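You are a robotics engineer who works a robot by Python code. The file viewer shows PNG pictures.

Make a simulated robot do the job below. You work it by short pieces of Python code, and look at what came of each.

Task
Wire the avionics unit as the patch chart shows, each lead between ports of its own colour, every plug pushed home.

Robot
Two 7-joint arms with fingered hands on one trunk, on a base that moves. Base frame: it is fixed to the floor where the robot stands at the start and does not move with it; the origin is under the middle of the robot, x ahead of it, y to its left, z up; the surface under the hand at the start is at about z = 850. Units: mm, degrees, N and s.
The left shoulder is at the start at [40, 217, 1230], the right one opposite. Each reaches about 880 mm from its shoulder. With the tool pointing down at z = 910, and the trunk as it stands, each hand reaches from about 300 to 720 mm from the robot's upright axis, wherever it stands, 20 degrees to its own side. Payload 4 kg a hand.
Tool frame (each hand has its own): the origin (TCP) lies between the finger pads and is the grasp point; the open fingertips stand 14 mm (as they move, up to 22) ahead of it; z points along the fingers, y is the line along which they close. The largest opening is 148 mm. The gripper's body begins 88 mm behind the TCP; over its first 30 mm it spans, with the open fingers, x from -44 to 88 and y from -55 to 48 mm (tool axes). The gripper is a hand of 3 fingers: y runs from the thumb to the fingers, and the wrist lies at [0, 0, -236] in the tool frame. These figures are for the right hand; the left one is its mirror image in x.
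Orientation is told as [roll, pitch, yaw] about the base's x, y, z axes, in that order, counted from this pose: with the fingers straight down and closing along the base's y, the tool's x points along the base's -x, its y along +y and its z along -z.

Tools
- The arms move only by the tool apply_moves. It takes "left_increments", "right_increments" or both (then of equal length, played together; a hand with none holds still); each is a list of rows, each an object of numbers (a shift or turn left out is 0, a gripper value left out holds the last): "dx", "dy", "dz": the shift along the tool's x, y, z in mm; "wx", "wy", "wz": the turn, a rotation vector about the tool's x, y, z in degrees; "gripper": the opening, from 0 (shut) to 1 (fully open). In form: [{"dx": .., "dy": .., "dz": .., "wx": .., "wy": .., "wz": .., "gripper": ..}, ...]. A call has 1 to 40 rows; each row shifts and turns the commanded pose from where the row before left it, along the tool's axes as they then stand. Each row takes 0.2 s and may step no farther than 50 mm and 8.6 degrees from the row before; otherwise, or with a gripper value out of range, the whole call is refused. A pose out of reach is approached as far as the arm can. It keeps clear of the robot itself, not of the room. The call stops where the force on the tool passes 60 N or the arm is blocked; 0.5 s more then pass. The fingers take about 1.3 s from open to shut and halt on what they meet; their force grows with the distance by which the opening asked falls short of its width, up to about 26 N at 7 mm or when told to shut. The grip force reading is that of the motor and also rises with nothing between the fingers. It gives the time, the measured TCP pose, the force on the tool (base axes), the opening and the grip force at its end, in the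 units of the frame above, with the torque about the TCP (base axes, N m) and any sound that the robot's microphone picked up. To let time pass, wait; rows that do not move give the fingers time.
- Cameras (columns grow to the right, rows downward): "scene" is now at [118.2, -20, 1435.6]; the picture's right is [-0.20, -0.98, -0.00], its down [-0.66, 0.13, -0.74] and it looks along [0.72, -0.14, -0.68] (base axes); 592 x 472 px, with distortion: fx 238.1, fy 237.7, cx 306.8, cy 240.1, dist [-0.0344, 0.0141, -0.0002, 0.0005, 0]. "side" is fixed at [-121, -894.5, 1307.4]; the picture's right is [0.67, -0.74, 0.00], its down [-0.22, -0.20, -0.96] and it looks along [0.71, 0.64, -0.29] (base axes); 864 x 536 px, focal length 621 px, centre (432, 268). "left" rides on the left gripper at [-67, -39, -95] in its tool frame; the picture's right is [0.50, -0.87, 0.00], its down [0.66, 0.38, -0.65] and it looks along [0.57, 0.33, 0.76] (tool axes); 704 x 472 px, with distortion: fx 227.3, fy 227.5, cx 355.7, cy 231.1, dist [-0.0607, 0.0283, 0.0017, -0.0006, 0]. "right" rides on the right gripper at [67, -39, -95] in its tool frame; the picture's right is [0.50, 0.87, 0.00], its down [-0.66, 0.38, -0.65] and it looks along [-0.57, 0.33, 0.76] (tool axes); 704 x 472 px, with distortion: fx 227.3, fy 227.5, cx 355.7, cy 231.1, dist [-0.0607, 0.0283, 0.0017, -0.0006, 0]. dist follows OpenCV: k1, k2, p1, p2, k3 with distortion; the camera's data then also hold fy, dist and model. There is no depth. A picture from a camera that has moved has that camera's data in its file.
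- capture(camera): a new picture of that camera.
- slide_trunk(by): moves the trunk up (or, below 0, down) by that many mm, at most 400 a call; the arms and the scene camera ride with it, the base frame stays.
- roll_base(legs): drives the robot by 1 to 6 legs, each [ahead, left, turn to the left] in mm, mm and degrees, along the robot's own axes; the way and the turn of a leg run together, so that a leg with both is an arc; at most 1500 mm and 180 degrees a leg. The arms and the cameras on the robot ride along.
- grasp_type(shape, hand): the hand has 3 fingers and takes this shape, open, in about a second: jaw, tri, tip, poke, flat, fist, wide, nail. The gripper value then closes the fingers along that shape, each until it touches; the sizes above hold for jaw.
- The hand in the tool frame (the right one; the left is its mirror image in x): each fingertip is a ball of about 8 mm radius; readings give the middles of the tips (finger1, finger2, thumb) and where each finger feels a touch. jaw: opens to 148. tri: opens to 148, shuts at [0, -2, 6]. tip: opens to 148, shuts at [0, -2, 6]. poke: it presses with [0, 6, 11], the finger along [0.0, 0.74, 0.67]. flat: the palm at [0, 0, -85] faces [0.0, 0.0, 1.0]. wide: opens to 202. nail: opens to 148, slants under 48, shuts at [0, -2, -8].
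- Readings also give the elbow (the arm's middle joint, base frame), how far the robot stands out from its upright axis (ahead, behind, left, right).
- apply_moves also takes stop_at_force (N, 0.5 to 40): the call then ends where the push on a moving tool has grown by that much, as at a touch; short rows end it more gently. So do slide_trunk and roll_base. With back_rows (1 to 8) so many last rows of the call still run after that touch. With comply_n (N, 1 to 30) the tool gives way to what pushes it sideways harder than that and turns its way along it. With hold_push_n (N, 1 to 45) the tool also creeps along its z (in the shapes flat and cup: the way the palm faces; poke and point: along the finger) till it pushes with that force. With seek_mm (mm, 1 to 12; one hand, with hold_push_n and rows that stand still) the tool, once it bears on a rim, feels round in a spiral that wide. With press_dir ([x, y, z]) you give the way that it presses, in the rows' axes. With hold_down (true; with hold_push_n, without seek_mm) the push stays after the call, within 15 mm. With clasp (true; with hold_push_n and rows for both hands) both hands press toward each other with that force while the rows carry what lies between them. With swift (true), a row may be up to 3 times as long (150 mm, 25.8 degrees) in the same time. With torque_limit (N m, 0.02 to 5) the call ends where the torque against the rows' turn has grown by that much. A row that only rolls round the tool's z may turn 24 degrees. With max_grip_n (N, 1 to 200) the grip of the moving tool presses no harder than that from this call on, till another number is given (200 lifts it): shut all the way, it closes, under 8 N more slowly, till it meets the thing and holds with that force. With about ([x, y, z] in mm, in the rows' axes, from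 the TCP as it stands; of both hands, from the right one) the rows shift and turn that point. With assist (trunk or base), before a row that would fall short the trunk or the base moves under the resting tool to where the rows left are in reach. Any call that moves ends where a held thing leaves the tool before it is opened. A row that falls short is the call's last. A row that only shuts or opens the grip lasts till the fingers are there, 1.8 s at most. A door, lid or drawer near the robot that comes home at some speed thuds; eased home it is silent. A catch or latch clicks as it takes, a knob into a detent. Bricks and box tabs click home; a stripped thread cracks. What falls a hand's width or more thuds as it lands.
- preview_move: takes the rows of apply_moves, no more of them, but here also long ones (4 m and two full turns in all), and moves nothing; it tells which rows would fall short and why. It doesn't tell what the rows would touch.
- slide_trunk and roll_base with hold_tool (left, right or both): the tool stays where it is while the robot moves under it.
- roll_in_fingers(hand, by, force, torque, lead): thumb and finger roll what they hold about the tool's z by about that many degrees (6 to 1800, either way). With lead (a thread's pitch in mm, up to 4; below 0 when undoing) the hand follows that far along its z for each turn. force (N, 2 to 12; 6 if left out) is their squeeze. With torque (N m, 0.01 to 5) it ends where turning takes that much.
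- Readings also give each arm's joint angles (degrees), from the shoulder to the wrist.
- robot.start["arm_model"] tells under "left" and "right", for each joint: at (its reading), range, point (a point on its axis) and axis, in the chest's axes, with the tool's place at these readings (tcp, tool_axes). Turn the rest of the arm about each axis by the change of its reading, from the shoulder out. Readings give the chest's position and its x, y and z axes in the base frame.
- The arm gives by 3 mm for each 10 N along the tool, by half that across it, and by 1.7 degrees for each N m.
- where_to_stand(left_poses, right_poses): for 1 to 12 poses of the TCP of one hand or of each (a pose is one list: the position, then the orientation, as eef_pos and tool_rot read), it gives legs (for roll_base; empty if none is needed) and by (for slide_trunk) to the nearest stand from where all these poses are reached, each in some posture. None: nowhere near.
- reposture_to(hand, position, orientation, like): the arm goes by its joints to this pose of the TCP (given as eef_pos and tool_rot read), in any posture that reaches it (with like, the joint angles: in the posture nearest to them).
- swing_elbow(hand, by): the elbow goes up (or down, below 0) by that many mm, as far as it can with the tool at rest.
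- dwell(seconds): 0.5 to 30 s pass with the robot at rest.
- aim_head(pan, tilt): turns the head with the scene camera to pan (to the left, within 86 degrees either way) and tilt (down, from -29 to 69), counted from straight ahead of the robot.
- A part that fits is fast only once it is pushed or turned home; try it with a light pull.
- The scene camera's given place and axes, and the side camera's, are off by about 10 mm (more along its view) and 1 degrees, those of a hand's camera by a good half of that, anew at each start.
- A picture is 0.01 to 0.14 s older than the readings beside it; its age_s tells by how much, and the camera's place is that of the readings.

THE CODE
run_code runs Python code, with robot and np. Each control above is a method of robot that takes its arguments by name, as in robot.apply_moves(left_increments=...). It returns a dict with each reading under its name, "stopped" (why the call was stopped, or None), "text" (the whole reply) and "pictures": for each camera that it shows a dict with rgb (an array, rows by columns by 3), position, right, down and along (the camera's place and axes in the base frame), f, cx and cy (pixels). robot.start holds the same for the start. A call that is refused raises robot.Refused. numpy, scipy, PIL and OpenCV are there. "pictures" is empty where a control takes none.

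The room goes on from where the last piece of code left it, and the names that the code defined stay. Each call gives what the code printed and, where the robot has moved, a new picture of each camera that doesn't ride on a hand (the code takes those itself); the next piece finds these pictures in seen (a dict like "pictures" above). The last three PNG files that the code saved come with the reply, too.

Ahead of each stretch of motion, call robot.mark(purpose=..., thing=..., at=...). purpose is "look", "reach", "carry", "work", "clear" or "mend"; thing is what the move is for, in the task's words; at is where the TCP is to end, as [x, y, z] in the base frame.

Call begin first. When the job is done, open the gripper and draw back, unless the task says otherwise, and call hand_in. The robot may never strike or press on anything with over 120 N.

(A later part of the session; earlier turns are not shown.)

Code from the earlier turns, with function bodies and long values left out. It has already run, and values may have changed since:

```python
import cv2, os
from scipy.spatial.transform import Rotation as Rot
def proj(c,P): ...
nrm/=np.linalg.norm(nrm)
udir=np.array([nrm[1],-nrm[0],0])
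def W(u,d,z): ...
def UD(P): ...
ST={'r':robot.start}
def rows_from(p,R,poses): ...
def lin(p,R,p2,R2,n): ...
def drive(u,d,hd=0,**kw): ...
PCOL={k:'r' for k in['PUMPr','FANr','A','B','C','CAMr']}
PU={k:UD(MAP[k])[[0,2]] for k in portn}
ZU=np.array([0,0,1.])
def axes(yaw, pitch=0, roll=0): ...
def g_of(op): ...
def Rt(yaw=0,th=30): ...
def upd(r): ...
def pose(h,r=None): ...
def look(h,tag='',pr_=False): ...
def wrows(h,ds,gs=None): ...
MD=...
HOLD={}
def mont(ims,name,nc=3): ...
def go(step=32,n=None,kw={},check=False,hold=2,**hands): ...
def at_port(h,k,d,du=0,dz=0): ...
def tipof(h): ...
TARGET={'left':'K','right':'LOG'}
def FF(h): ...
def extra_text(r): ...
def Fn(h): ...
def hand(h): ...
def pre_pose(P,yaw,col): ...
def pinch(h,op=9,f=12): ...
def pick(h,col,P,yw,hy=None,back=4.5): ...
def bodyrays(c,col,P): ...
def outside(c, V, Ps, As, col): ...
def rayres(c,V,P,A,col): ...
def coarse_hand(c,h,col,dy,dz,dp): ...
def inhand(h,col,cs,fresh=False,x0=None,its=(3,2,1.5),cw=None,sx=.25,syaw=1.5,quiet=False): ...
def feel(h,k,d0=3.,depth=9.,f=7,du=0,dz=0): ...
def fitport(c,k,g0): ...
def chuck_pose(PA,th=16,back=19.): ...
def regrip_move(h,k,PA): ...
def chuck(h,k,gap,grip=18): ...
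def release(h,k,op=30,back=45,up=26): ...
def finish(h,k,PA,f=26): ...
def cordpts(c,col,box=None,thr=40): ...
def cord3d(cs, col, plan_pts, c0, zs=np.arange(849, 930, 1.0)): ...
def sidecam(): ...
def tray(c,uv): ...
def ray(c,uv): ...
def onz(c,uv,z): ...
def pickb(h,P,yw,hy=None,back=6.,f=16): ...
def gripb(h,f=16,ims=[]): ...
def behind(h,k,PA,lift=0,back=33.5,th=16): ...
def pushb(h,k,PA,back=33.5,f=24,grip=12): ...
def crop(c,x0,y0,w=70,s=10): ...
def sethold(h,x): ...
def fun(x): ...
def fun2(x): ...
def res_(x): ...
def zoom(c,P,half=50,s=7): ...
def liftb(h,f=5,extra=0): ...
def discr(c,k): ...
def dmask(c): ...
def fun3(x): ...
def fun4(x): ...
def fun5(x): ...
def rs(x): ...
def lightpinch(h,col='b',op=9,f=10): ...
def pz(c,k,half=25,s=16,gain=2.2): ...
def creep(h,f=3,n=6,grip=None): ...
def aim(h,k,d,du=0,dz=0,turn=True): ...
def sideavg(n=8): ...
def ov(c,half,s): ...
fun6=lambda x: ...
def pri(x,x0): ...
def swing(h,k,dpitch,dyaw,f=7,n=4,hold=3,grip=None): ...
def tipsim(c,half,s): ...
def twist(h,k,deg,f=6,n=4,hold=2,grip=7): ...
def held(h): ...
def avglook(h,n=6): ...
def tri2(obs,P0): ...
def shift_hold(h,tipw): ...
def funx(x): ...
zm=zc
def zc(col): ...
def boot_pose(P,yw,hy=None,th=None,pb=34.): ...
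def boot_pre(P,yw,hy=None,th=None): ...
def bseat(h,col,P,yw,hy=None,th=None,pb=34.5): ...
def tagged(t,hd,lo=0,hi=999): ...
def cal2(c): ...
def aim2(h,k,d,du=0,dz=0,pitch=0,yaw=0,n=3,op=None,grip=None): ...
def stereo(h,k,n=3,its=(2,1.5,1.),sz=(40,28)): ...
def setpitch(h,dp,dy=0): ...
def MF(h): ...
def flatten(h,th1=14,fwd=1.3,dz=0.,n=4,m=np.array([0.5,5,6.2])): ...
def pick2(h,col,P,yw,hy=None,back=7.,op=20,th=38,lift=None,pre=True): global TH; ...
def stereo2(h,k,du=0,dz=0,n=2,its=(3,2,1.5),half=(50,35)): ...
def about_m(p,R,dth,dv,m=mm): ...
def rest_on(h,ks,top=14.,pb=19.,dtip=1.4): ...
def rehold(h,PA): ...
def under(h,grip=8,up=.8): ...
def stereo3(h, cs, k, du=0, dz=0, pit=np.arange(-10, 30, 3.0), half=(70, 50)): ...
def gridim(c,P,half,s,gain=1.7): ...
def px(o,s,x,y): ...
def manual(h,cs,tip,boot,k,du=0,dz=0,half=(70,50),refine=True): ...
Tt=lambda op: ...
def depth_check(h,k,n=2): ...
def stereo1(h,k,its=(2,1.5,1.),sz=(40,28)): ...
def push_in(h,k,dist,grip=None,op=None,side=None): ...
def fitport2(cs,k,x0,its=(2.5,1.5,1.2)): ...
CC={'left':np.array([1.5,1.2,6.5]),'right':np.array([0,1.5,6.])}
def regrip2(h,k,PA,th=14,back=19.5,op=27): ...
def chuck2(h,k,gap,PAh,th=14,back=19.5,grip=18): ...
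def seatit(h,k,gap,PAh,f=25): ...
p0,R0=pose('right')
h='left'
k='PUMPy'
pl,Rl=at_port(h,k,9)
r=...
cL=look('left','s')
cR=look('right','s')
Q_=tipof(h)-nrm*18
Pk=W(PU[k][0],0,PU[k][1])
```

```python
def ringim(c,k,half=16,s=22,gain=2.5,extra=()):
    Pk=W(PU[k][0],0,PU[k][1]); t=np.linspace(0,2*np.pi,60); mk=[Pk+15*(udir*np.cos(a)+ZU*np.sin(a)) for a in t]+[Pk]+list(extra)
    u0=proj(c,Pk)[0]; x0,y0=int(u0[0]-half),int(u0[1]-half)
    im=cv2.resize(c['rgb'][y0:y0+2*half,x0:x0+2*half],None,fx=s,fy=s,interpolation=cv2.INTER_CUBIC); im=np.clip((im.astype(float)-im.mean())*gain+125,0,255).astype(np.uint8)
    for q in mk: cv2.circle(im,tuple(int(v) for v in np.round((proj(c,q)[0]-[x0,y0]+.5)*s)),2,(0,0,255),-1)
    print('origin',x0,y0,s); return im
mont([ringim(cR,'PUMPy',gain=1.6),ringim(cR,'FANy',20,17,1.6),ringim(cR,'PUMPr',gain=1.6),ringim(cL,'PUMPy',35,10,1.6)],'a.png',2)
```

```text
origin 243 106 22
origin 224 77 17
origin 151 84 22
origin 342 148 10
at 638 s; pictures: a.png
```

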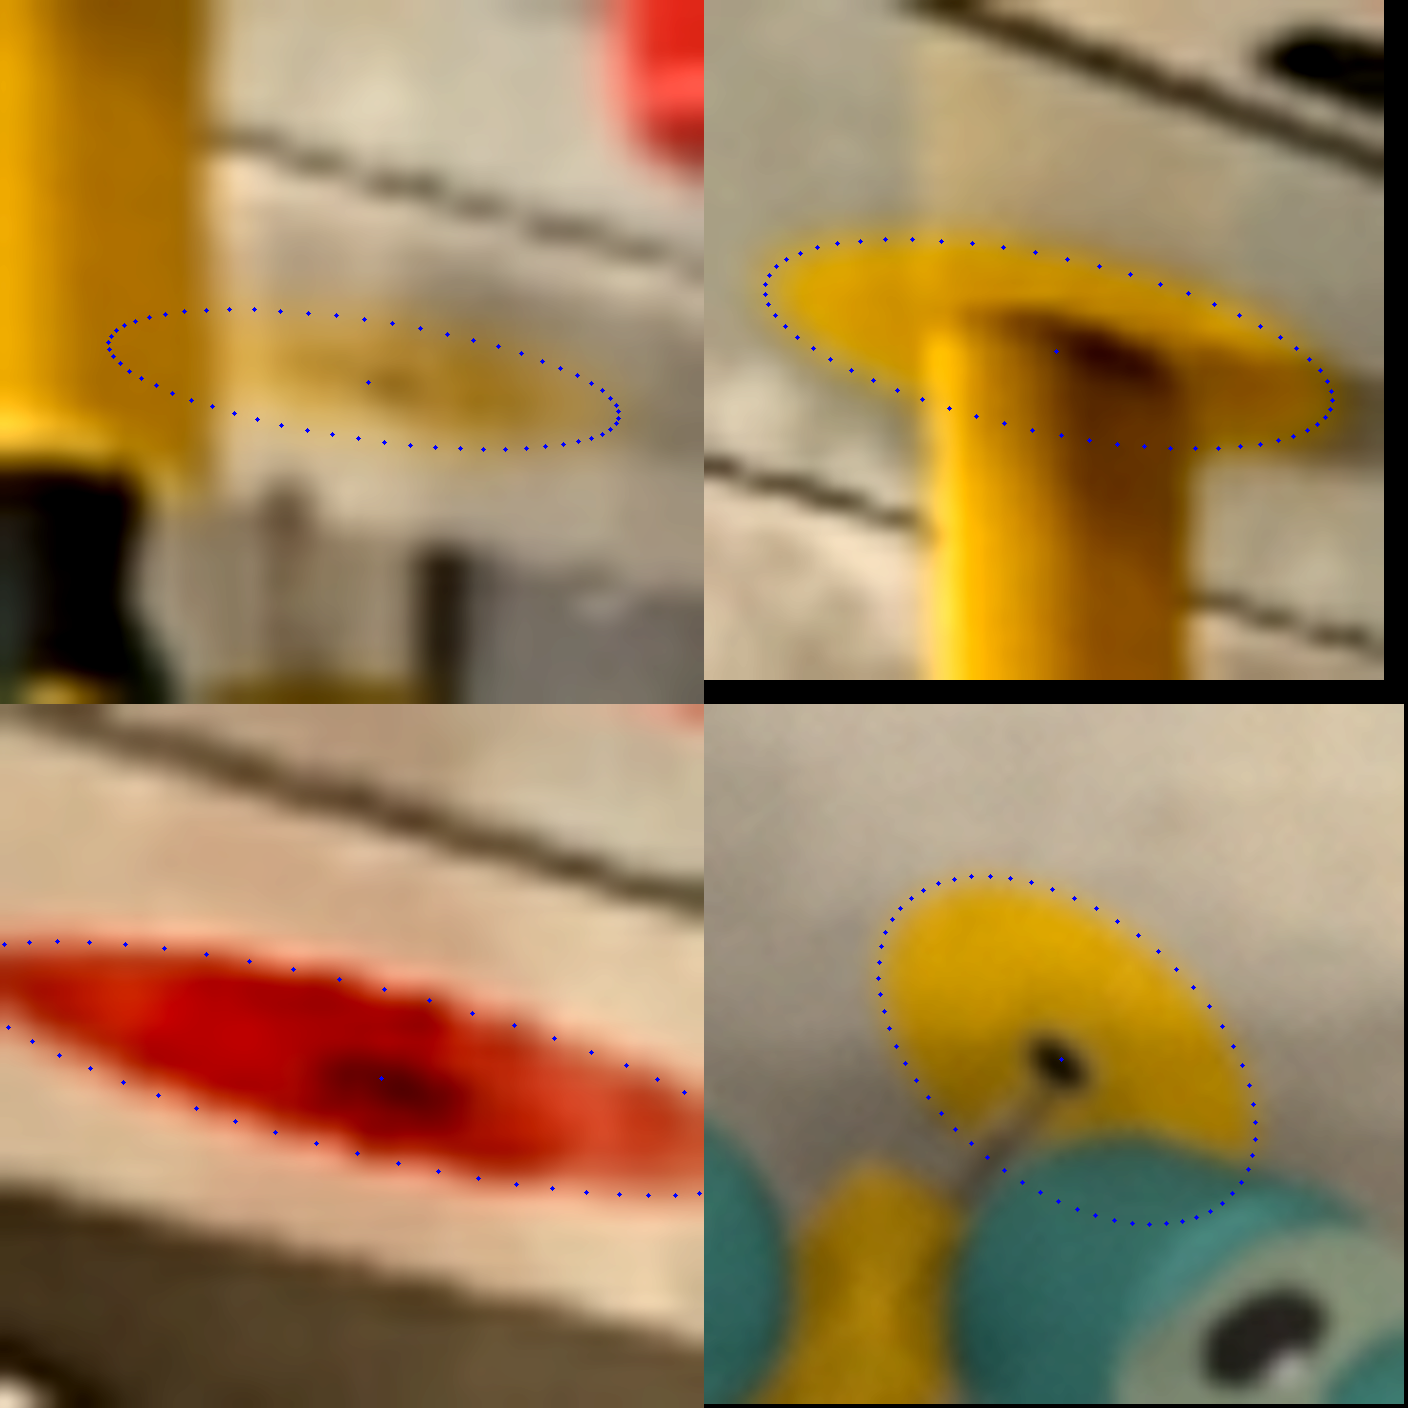

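```python
aim2(h,k,3.2,pitch=0,op=3,grip=6,n=3)
cL,cR=stereo1(h,k)
```

```text
tips [[-12.6, 4.6, 5.0], [12.9, 5.1, 5.2], [-0.7, -10.9, 3.1]] touch [[-5.6, 6.5, 6.1], [6.5, 5.9, 5.0], [-0.3, -4.9, 8.0]] gf 6.1 F [-0.4, 0.2, -0.7] 
left in tool [ 1.8 -4.6 21.1  2.1  5.7 -0. ] n [71, 97] | tip udz [  0.9   2.6 898.4] ypr [ 0.1 -0.6  0.1]
 tips from plug front (along, side, up) [-18.    2.3   4.2] thumb [-8.6  2.9 17. ] gap 25.5
tip-port [0.9 2.6 1.1] F [-0.   0.2  0.3]
origin 358 170 scale 20
origin 247 113 scale 29
at 641 s; pictures: scene, side, a.png
```

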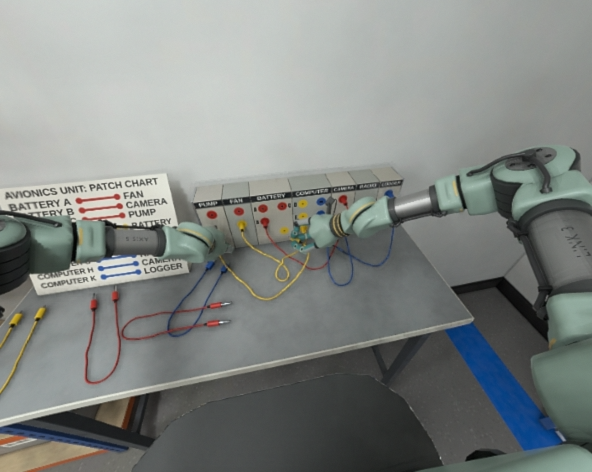

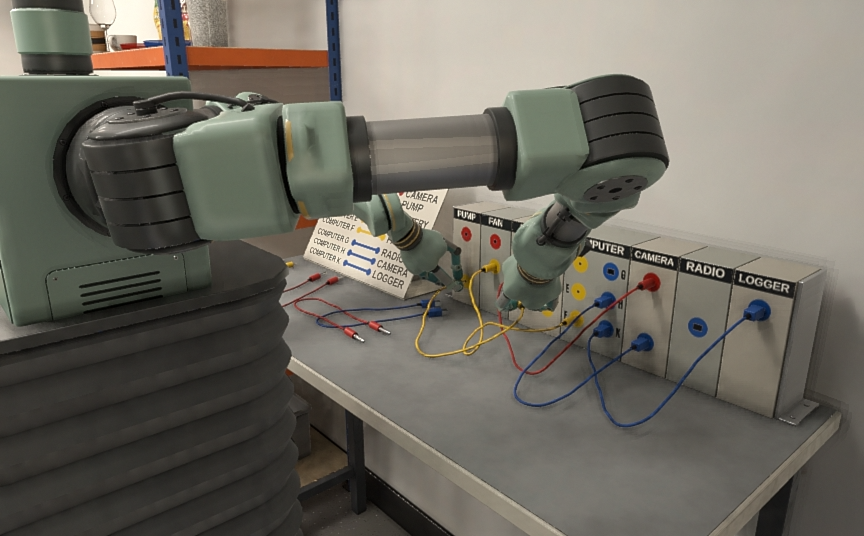

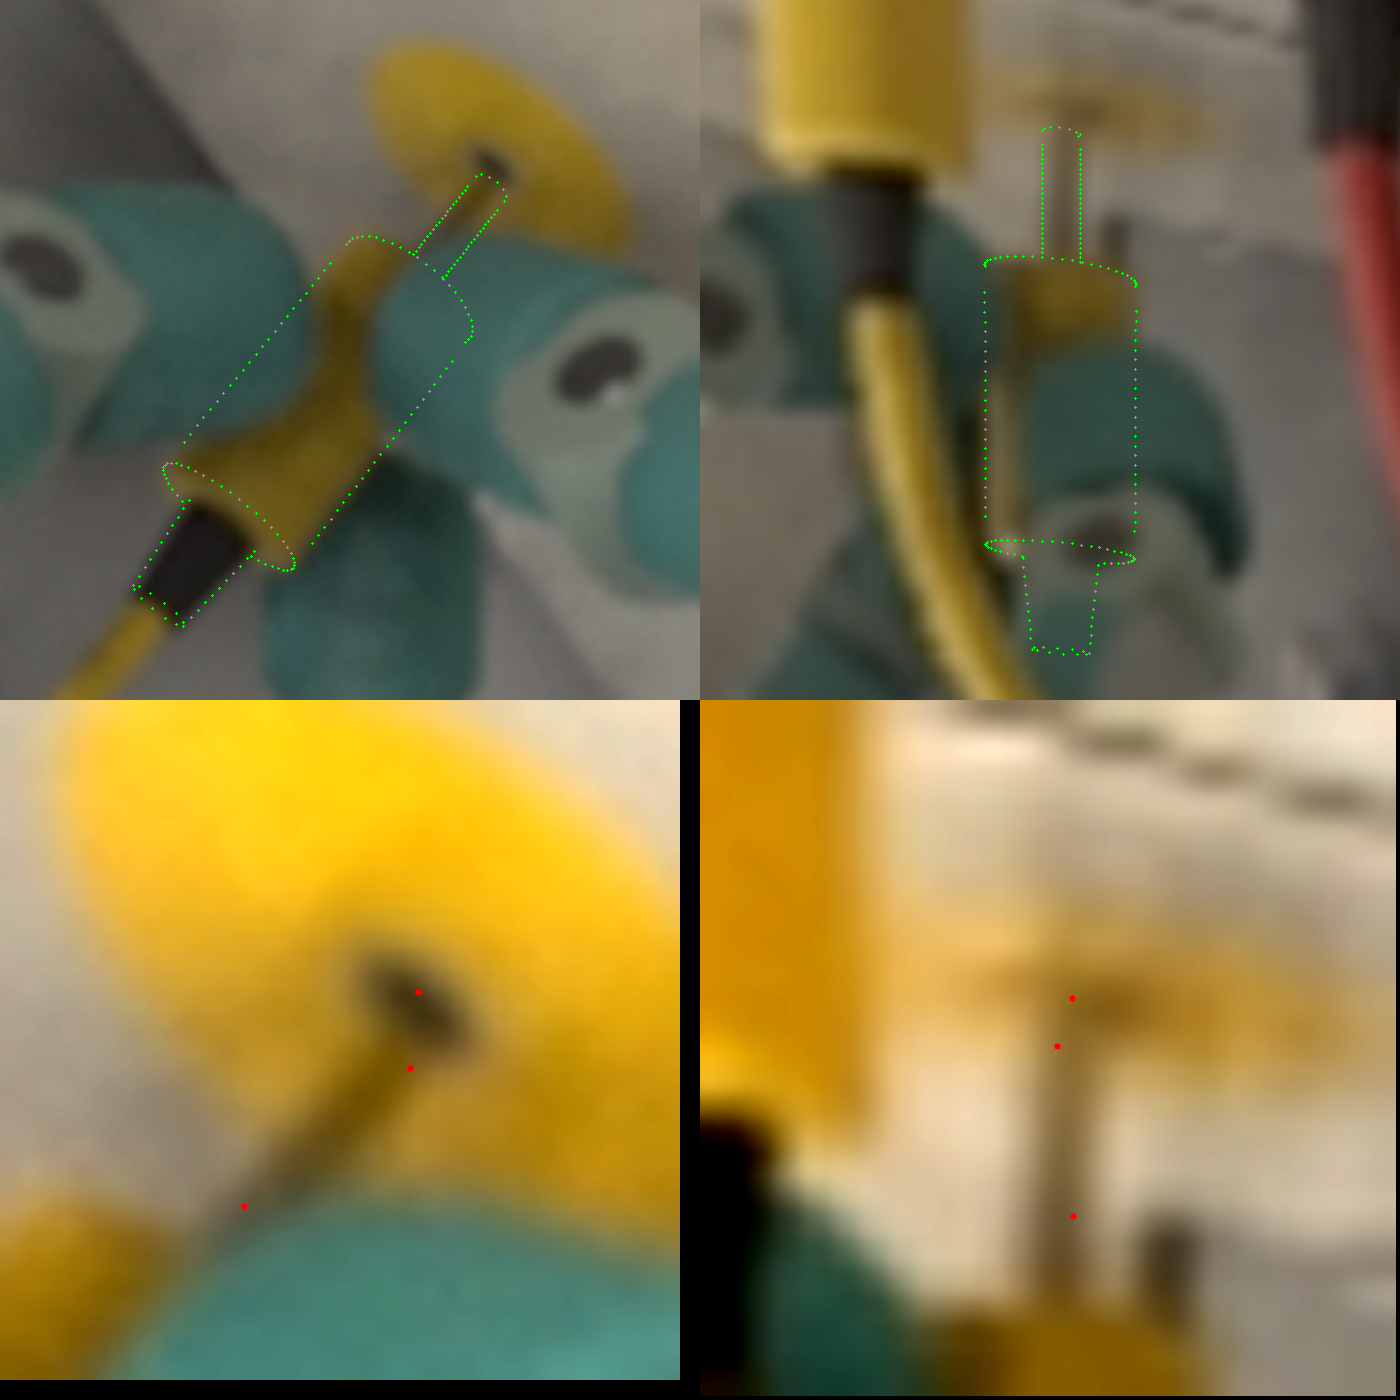

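```python
def enter(h,k,off,grip=7.5,dist=5.8,depth=1.7):
    robot.mark(purpose='work',thing='plug into port '+k,at=list(at_port(h,k,-MD[PCOL[k]]['pl'])[0]))
    a=off[1]+depth; F0=MF(h)
    r=upd(robot.apply_moves(**{h+'_increments':wrows(h,[-udir*off[0]-ZU*off[2],nrm*a*.35,nrm*a*.35,nrm*a*.3,0*ZU,0*ZU,0*ZU])})); F=MF(h); print('mouth F',F); hand(h)
    if F[1]>1.3 or r['stopped'] or not held(h): return False
    r=upd(robot.apply_moves(**{h+'_increments':wrows(h,[nrm*dist/3]*3+[0*ZU]*3)},max_grip_n=grip)); print('pushed F',MF(h)); hand(h); return True
ok=enter(h,k,[.9,2.6,1.05]); print(ok)
cL=look(h,'push'); cR=look('right','x'); g_=13.5+UD(tipof(h))[1]; print('no-slip gap',g_)
x,PA,ims=fitport2([cL,cR],k,[g_+.7,0,1]); mont(ims,'a.png',2); p,R=pose(h); print(PA[1].T@(p+R@[0,5,6]-PA[0]))
```

```text
mouth F [ 0.6  0.4 -0.1]
 tips [[-12.6, 4.6, 5.0], [12.9, 5.1, 5.2], [-0.7, -10.9, 3.1]] touch [[-7.4, 6.1, 5.5], [7.2, 6.3, 5.4], [0.6, -4.8, 8.5]] gf 6.1 F [-0.1, -1.0, -0.5] 
pushed F [0.4 3.4 0.3]
 tips [[-12.6, 4.6, 5.0], [11.8, 5.5, 4.3], [0.3, -10.4, 3.0]] touch [[-7.2, 5.7, 5.3], [6.4, 4.5, 5.5], [0.1, -4.7, 7.1]] gf 7.7 F [-2.5, -0.2, 0.8] 
True
no-slip gap 7.759968870071811
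in port PUMPy gap,yaw,pitch,du,dz [ 8.4 -0.8 -0.1 -0.  -0.1] n [60, 52] 9.9
[-16.9   2.3   3.9]
at 644 s; pictures: scene, side, a.png
```

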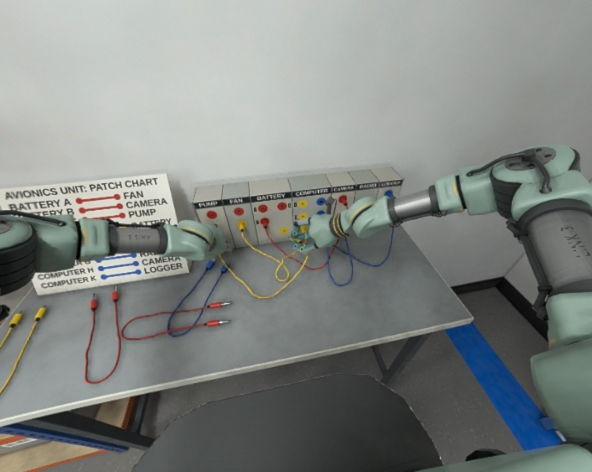

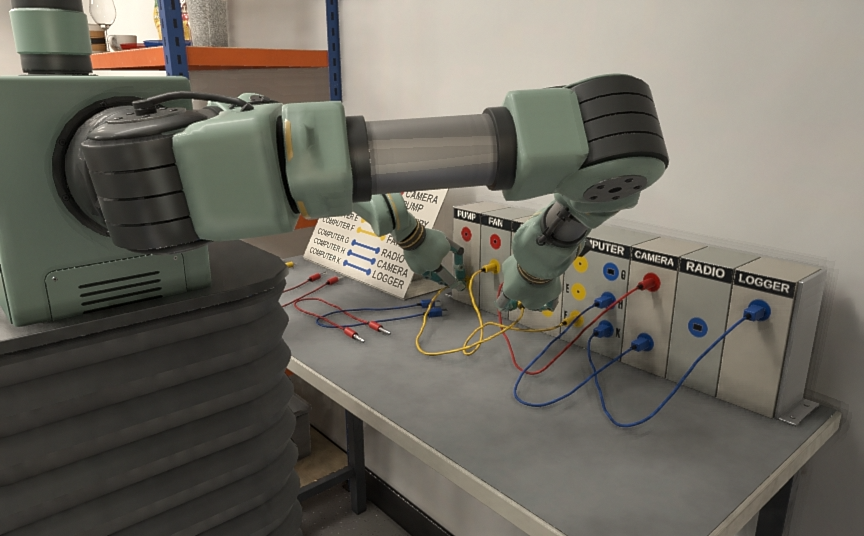

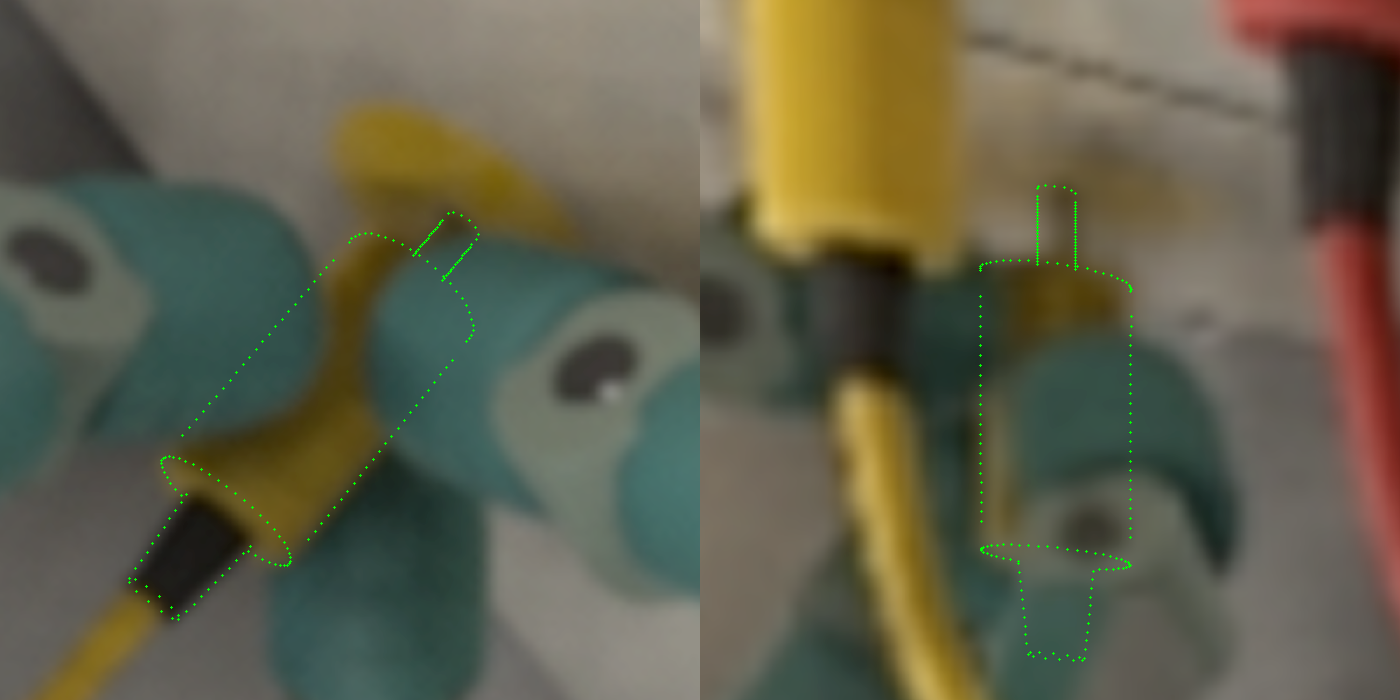

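```python
def regrip2(h,k,PA,th=14,back=19.5,op=27):
    p0,R0=pose(h); R=Rt(0,th); p=PA[0]-PA[1][:,0]*back-R@CC[h]; n=max(3,int(np.ceil(np.degrees(Rot.from_matrix(R0.T@R).magnitude())/8)))
    ps=[(p0,R0,g_of(23))]+lin(p0,R0,p,R,n)+[(p,R)]*2; ps[2]=ps[2]+(g_of(op),)
    r=upd(robot.apply_moves(**{h+'_increments':rows_from(p0,R0,ps)},max_grip_n=18)); print('regrip',extra_text(r),Fn(h),r.get(h+'_touch'))
    HOLD.pop(h,None); c=look(h,'regrip'); x,PA2,im=fitport(c,k,UD(PA[0])[1]); p,R=pose(h)
    print(' chuck centre from plug front',PA2[1].T@(p+R@CC[h]-PA2[0])); return x,PA2,im
def finish2(h,k,gap,PA):
    x,PA2,im=regrip2(h,k,(PA[0]-ZU*1.,axes(0,4))); ims=[im]
    if not(abs(x[0]-gap)<3.5 and x[2]<18): print('not hanging?'); return False,ims
    ok,i2=seatit(h,k,gap,PA2); return ok,ims+i2
ok,ims=finish2(h,k,8.4,PA); print(ok); hand('right'); cR=look('right','x'); mont(ims+[zm(cR,W(PU[k][0],15,PU[k][1]),25,12,2.2)],'a.png')
```

```text
regrip [] [1.3 0.5 0.1] [None, None, [-0.1, -7.7, 6.2]]
in port PUMPy gap,yaw,pitch,du,dz [ 8.3 -0.4  4.3 -0.2 -0.1] n 97
 chuck centre from plug front [-20.3  -0.6  -1.2]
 tips [[-4.5, 3.6, 3.6], [4.2, 7.7, 5.0], [-0.2, -16.8, 4.9]] touch [[-1.9, 0.3, 4.0], [1.9, 2.3, 3.5], [1.1, -13.1, 5.4]] gf 17.9 F [2.4, -0.6, -1.3] 
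F [-0.1 -2.3 -0.8]
home t 650.8 F [-8.  12.   0.2] tip d -21.6 [] gf 13.6
home t 652.2 F [-10.3  29.8   6. ] tip d -25.7 [] gf 26.2
in port PUMPy gap,yaw,pitch,du,dz [12.3  0.8 -9.5 -0.1 -0.2] n 55
False
 tips [[13.0, 4.9, 5.8], [-13.3, 5.0, 6.1], [-0.4, -9.0, 3.7]] touch [[6.9, 5.1, 6.5], [-7.5, 7.0, 6.2], None] gf 3.0 F [-0.1, -0.1, -0.4] 
origin 235 106 scale 12
at 652 s; pictures: scene, side, a.png
```

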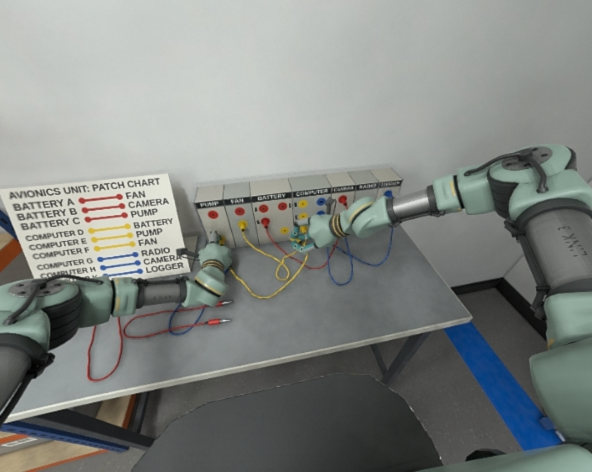

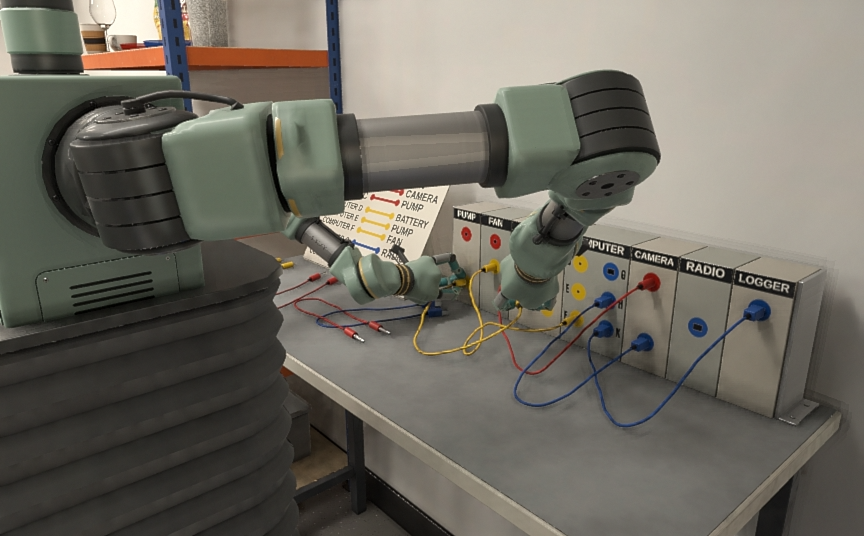

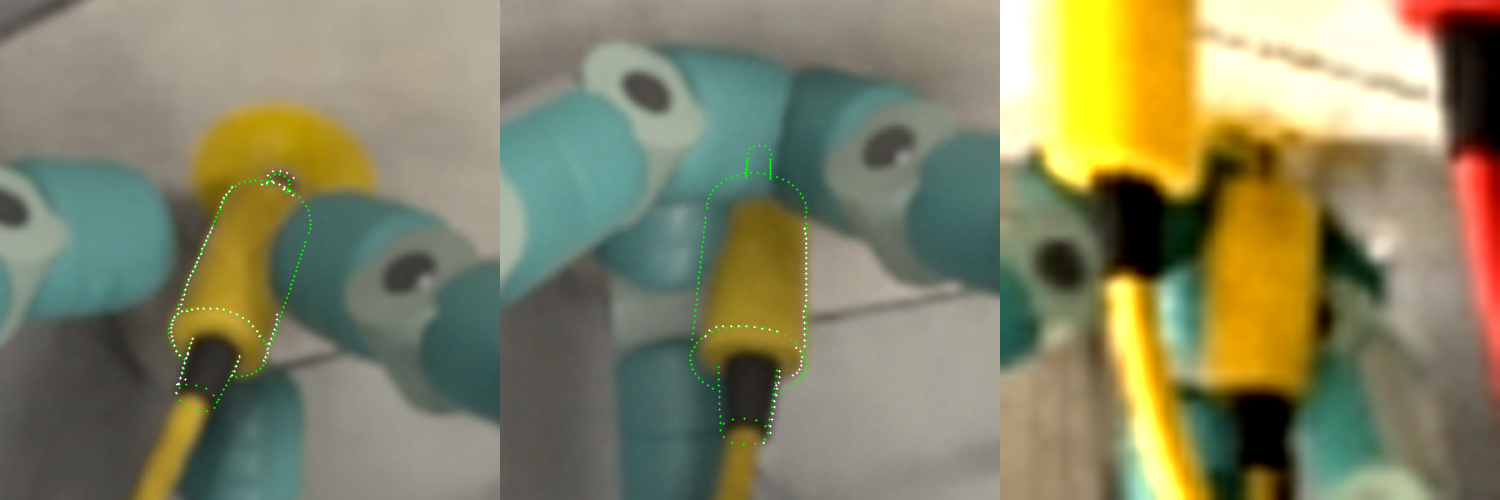

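```python
hand(h); print(ST['r']['left_opening'],UD(pose(h)[0]))
robot.mark(purpose='mend',thing='yellow plug in PUMP, new grip',at=list(pose(h)[0]-nrm*20))
r=upd(robot.apply_moves(left_increments=wrows(h,[-nrm*2.5,-nrm*3,-nrm*4,-nrm*6,-nrm*5,0*ZU,0*ZU],[g_of(32)]+[None]*6),max_grip_n=18)); hand(h); print(r['left_opening'],UD(pose(h)[0]))
cL=look(h,'x'); cR=look('right','x'); x,PA,ims=fitport2([cL,cR],k,[5,0,2]); p,R=pose(h); print(PA[1].T@(p+R@CC[h]-PA[0])); mont(ims+[cL['rgb']],'a.png',2)
```

```text
tips [[-5.4, -4.1, 1.1], [-8.5, 6.8, 0.8], [0.2, -10.4, 1.6]] touch [None, [9.3, 8.9, -14.0], None] gf 26.2 F [-28.3, 13.8, 6.0] 
11.2 [ -6.5  13.5 900.6]
 tips [[-21.2, 12.2, 6.5], [21.2, 12.0, 6.8], [-0.2, -29.4, 6.6]] touch [None, None, [0.4, -31.4, 15.6]] gf 0.1 F [-5.2, 0.5, -1.9] 
32.9 [ -1.8  24.  900. ]
in port PUMPy gap,yaw,pitch,du,dz [3.1 5.9 3.  0.3 0.1] n [73, 77] 17.2
[-15.2   2.5  -0.5]
at 654 s; pictures: scene, side, a.png
```

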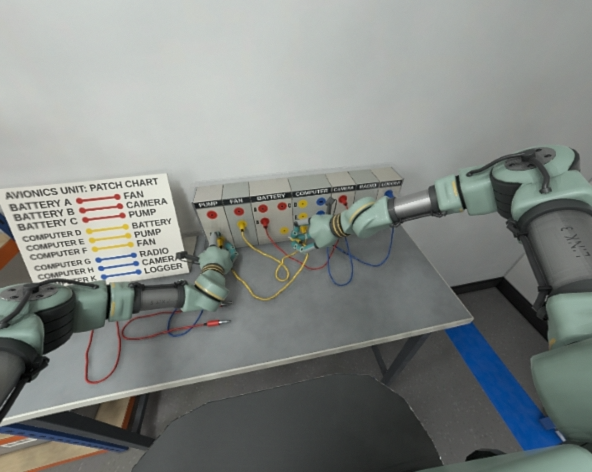

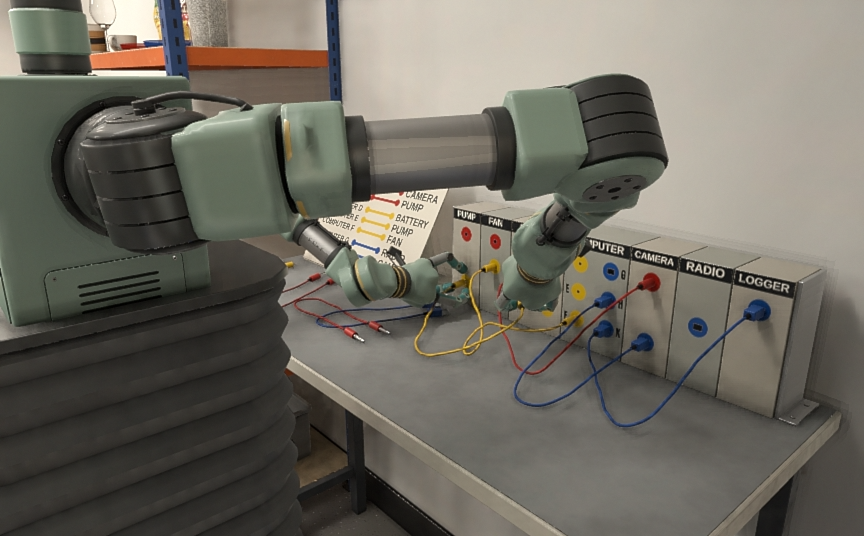

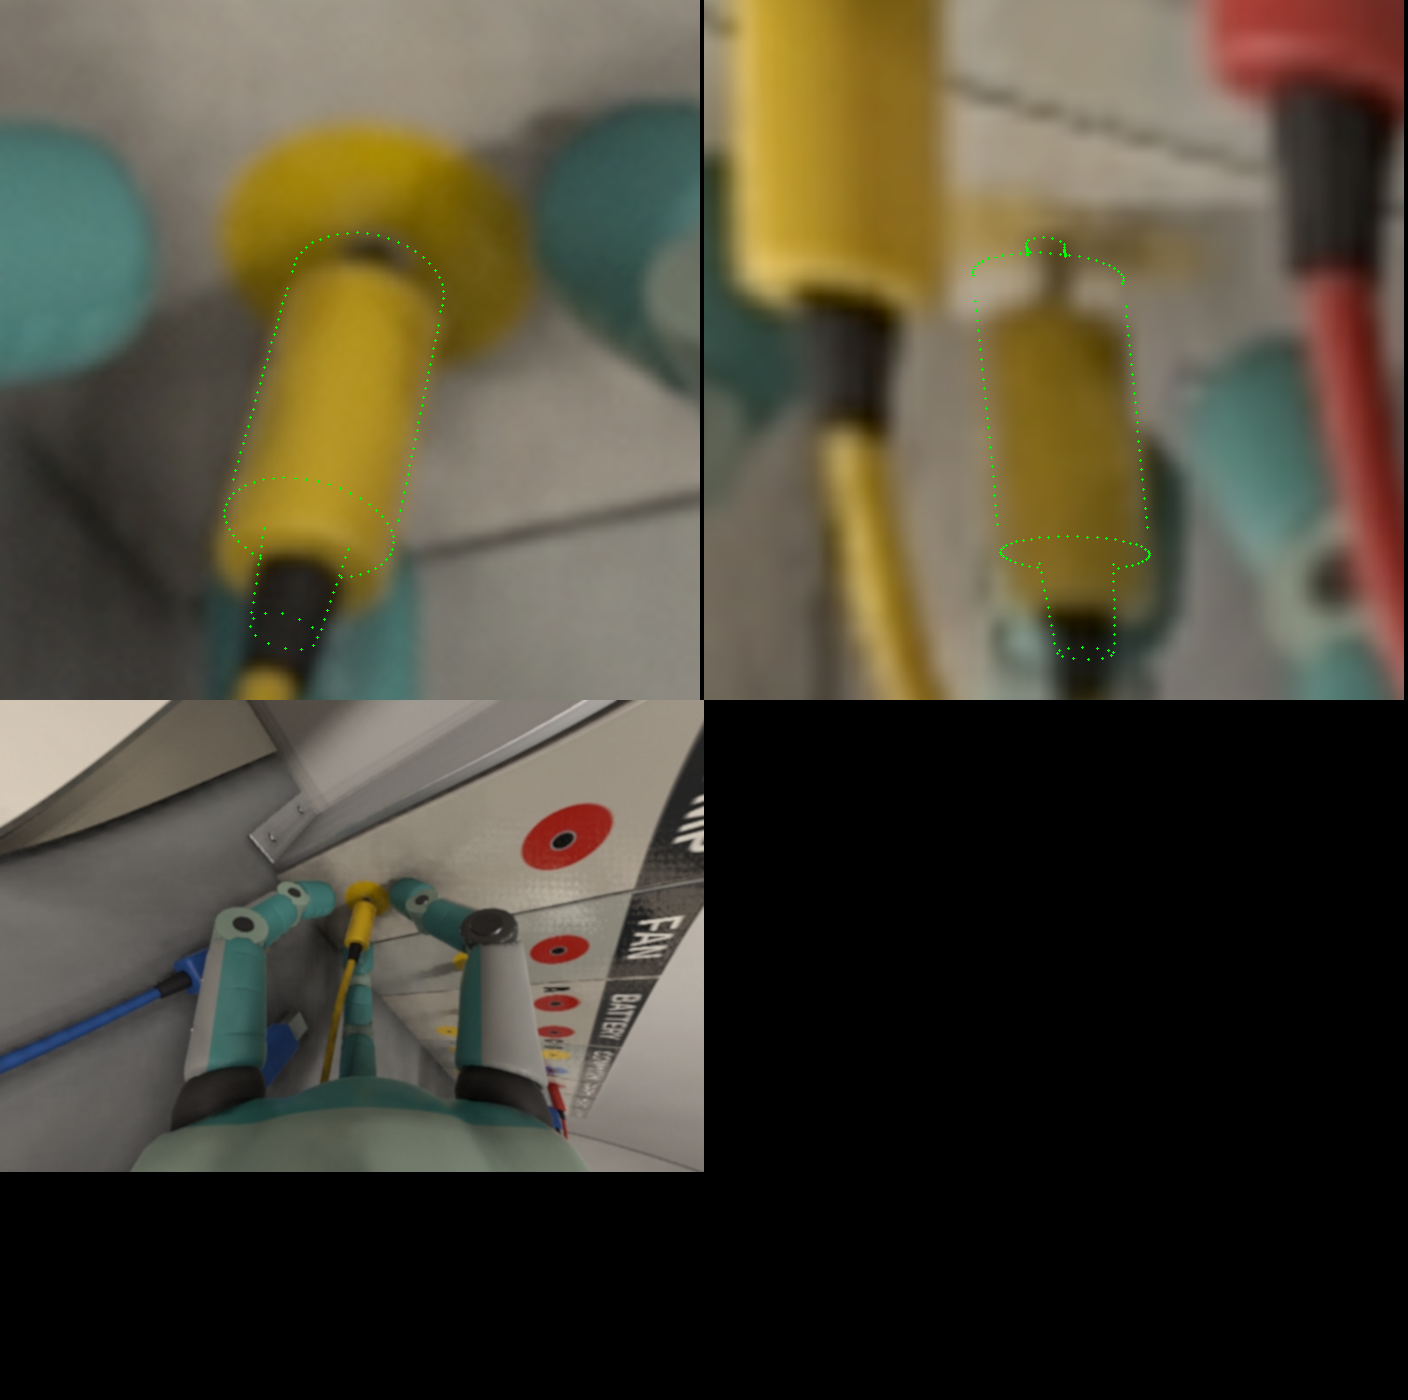

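```python
x,PA,ims=fitport2([cL,cR],k,[7.6,4,3]); R=Rt(0,14); p=PA[0]-PA[1][:,0]*20-R@CC[h]; p0,R0=pose(h); print(UD(p)-UD(p0))
ps=lin(p0,R0,p,R,2)+[(p,R)]*3; ps[1]=ps[1]+(g_of(25),)
r=upd(robot.apply_moves(left_increments=rows_from(p0,R0,ps))); hand(h); print(r['left_opening'])
cL=look(h,'x'); cR=look('right','x'); x,PA,ims=fitport2([cL,cR],k,x); p,R=pose(h); print(PA[1].T@(p+R@CC[h]-PA[0]),[(PA[1].T@(p+R@np.array(q)-PA[0])).round(1) for q in r['left_fingertips']]); mont(ims,'a.png',2)
```

```text
in port PUMPy gap,yaw,pitch,du,dz [7.2 5.8 2.6 0.2 0.1] n [85, 111] 19.6
[3.4 8.6 0.2]
 tips [[-18.1, 10.5, 5.7], [18.1, 11.1, 5.8], [0.5, -21.2, 6.2]] touch None gf 0.0 F [-1.0, 0.1, 0.1] 
26.2
in port PUMPy gap,yaw,pitch,du,dz [ 7.9  4.4  0.6  0.3 -0.2] n [116, 60] 22.8
[-16.   -1.5   0.5] [array([-17.7,  18.3,  -8.2]), array([-20.4, -17.8,  -8.9]), array([-10.6,  -0.9,  22.3])]
at 656 s; pictures: scene, side, a.png
```

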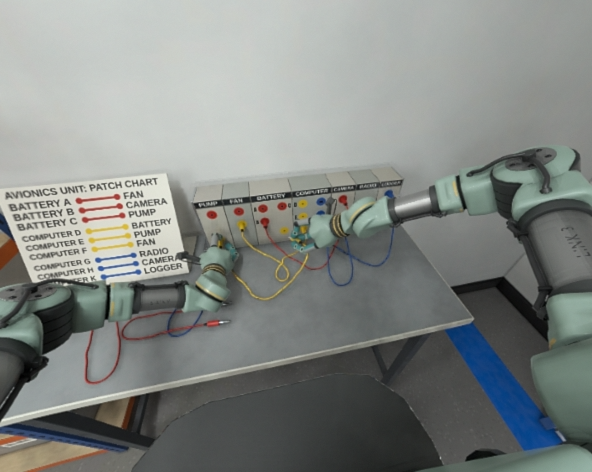

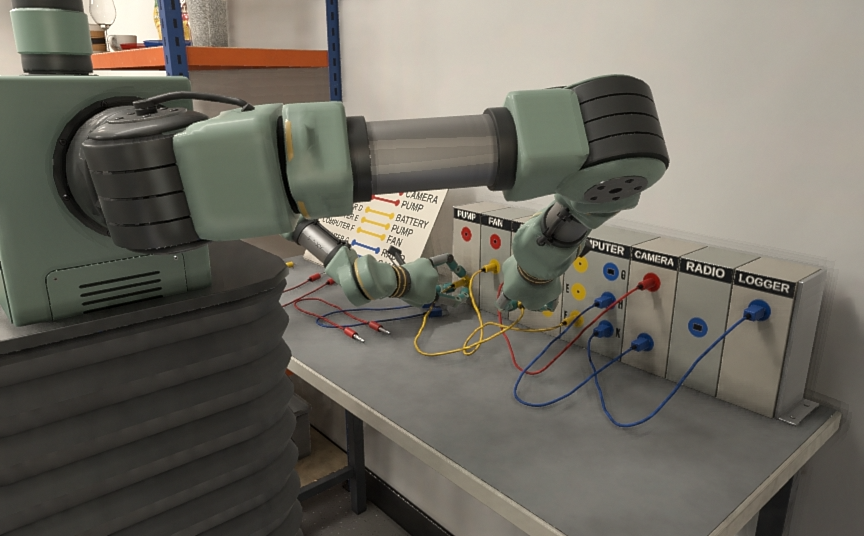

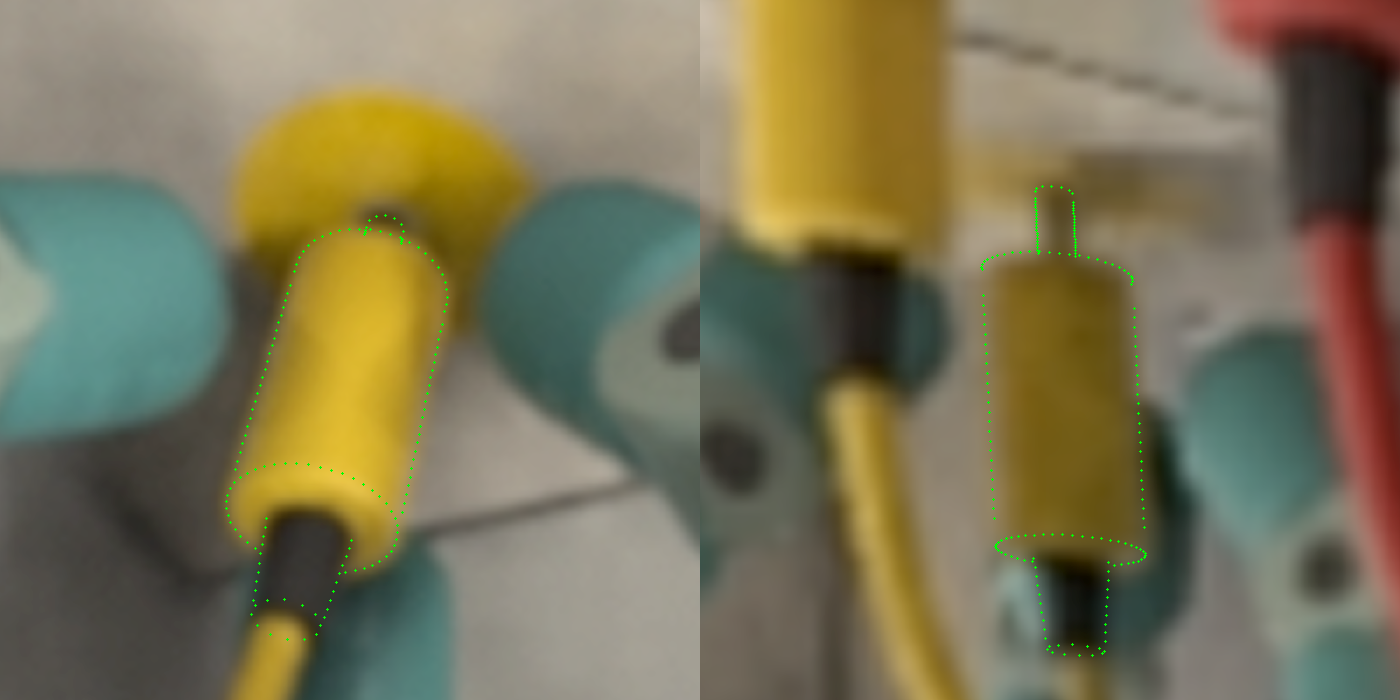

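```python
def chuck2(h,k,gap,PAh,th=14,back=20.,grip=16):
    Pk=W(PU[k][0],0,PU[k][1]); PA0=(Pk-nrm*gap,axes(0)); R=Rt(0,th); p=PA0[0]-PA0[1][:,0]*back-R@CC[h]; p0,R0=pose(h)
    ph=PAh[0]-PAh[1][:,0]*back-R@CC[h]; pm=p+(ph-p)*.6+0*ZU; pm=pm+nrm*((p-pm)@nrm)
    r=upd(robot.apply_moves(**{h+'_increments':rows_from(p0,R0,[(pm,R),(pm,R,0.),(pm,R),((pm+p)/2,R),(p,R),(p,R),(p,R)])},max_grip_n=grip)); hand(h)
    HOLD[h]=dict(col=PCOL[k],P=R.T@(PA0[0]-p),A=R.T@PA0[1]); t=r.get(h+'_touch'); print('F',MF(h)); tp=np.array(r[h+'_fingertips'])
    return bool(t) and sum(x is not None for x in t)==3 and abs(tp[0,0]-tp[1,0])>16.5 and -16<tp[2,1]<-9
ok,ims=seatit(h,k,7.9,PA); print(ok); hand('right'); cR=look('right','x'); mont(ims+[zm(cR,W(PU[k][0],15,PU[k][1]),25,12,1.6)],'a.png')
```

```text
tips [[-11.3, 5.7, 5.9], [10.9, 6.3, 6.2], [-0.6, -11.5, 5.8]] touch [[-5.7, 4.2, 4.6], [4.9, 4.5, 5.8], [0.5, -6.8, 7.9]] gf 10.9 F [1.2, -0.4, 1.5] 
F [ 0.7 -1.1  1.2]
home t 659.4 F [-1.  22.8  6.6] tip d -15.8 ['heard: snap'] gf 26.2
pull F [ 2.4 -5.   2.1] went back 2.9 []
in port PUMPy gap,yaw,pitch,du,dz [-3.2 -0.4 -2.7 -0.2 -0.2] n 67
True
 tips [[13.0, 4.9, 5.8], [-13.3, 5.0, 6.1], [-0.4, -9.0, 3.7]] touch [[7.6, 5.5, 7.3], [-6.7, 7.3, 5.3], None] gf 2.3 F [1.1, -0.2, -0.2] 
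origin 234 108 scale 12
at 663 s; pictures: scene, side, a.png
```

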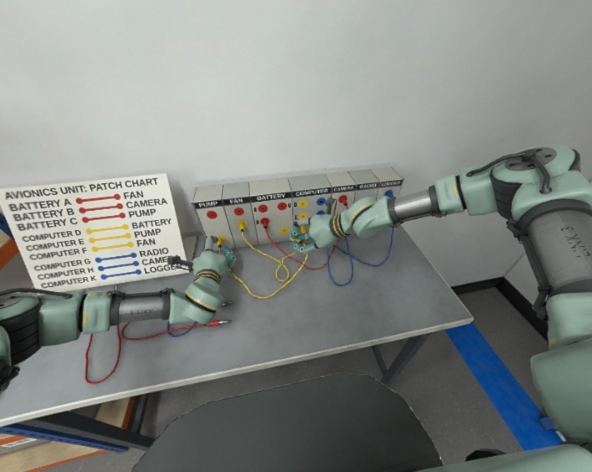

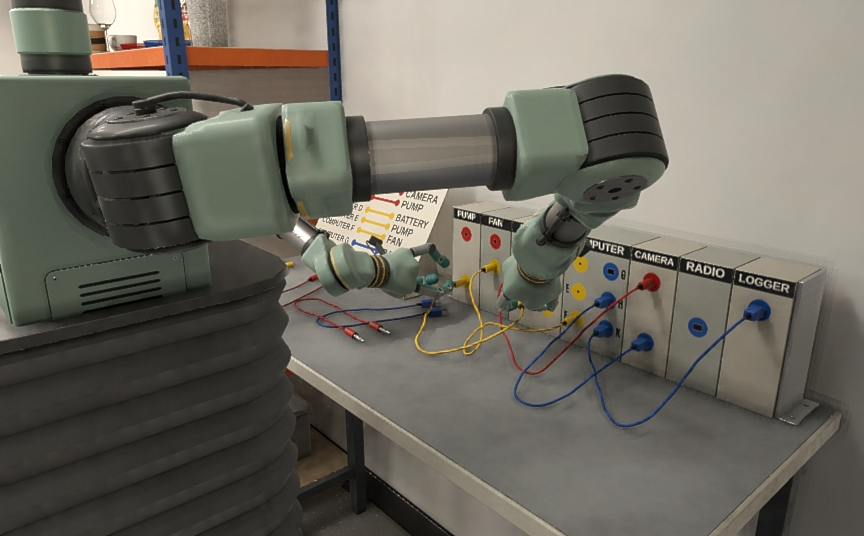

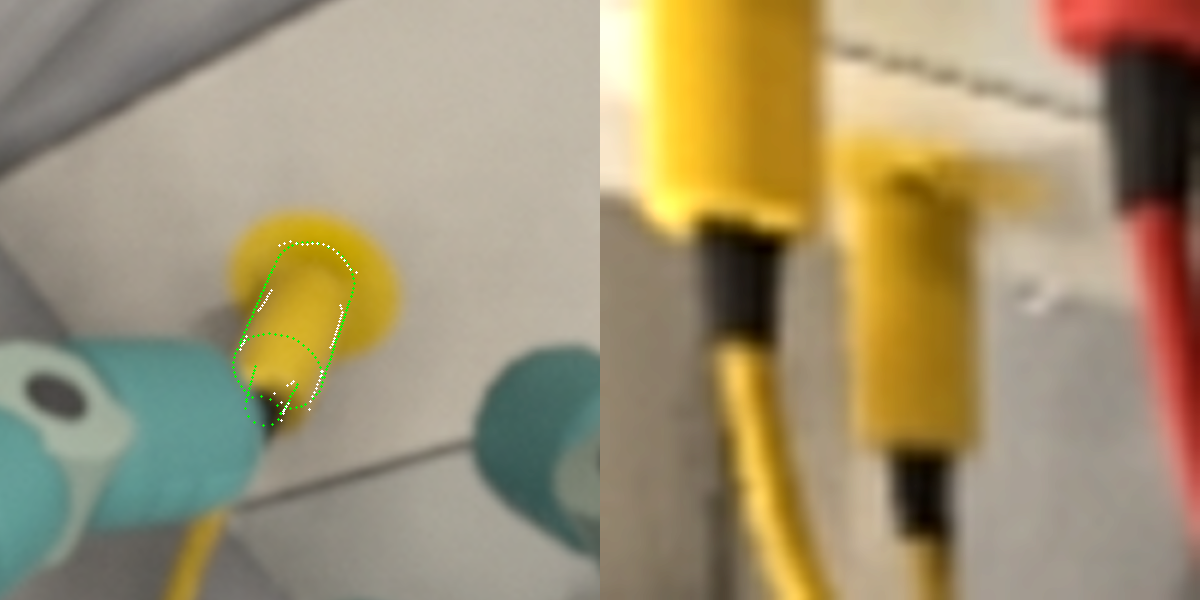

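```python
h,k='right','E'
p1,R1=at_port(h,k,10); print(UD(p1))
pl=W(140,95,1000); Rl=Rt(-50,26); p0,R0=pose('left')
robot.mark(purpose='carry',thing='yellow plug to port E',at=list(p1))
r=go(step=26,check=True,left=dict(wp=[(W(50,100,975),Rt(-20,20)),(pl,Rl)]),right=dict(wp=[(W(268,78,955),Rt(20,38)),(p1,R1)]))
hand(h); print(held(h))
c1=look('right','s',True); c2=look('left','s',True)
Pk=W(PU[k][0],0,PU[k][1])
mont([c1['rgb'],c2['rgb']],'b.png',2)
mont([gridim(c1,tipof(h)-nrm*20,70,5),gridim(c2,tipof(h)-nrm*20,50,7)],'a.png',2)
```

```text
[277.5  44.6 957.1]
 tips [[13.0, 4.9, 5.8], [-13.3, 5.0, 6.1], [-0.4, -9.0, 3.7]] touch [[7.6, 5.0, 6.8], [-6.3, 7.3, 5.8], None] gf 2.2 F [0.2, 0.4, 0.2] 
True
right ports ['D', 'E', 'G'] vis-read [ 1.7 -0.9 -1.3] maxres 0.21051548176347978
left ports ['A', 'C', 'D', 'E'] vis-read [-3.  -0.5 -0.2] maxres 0.3197353822499167
origin 284 133 scale 5
origin 339 108 scale 7
at 668 s; pictures: scene, side, b.png, a.png
```

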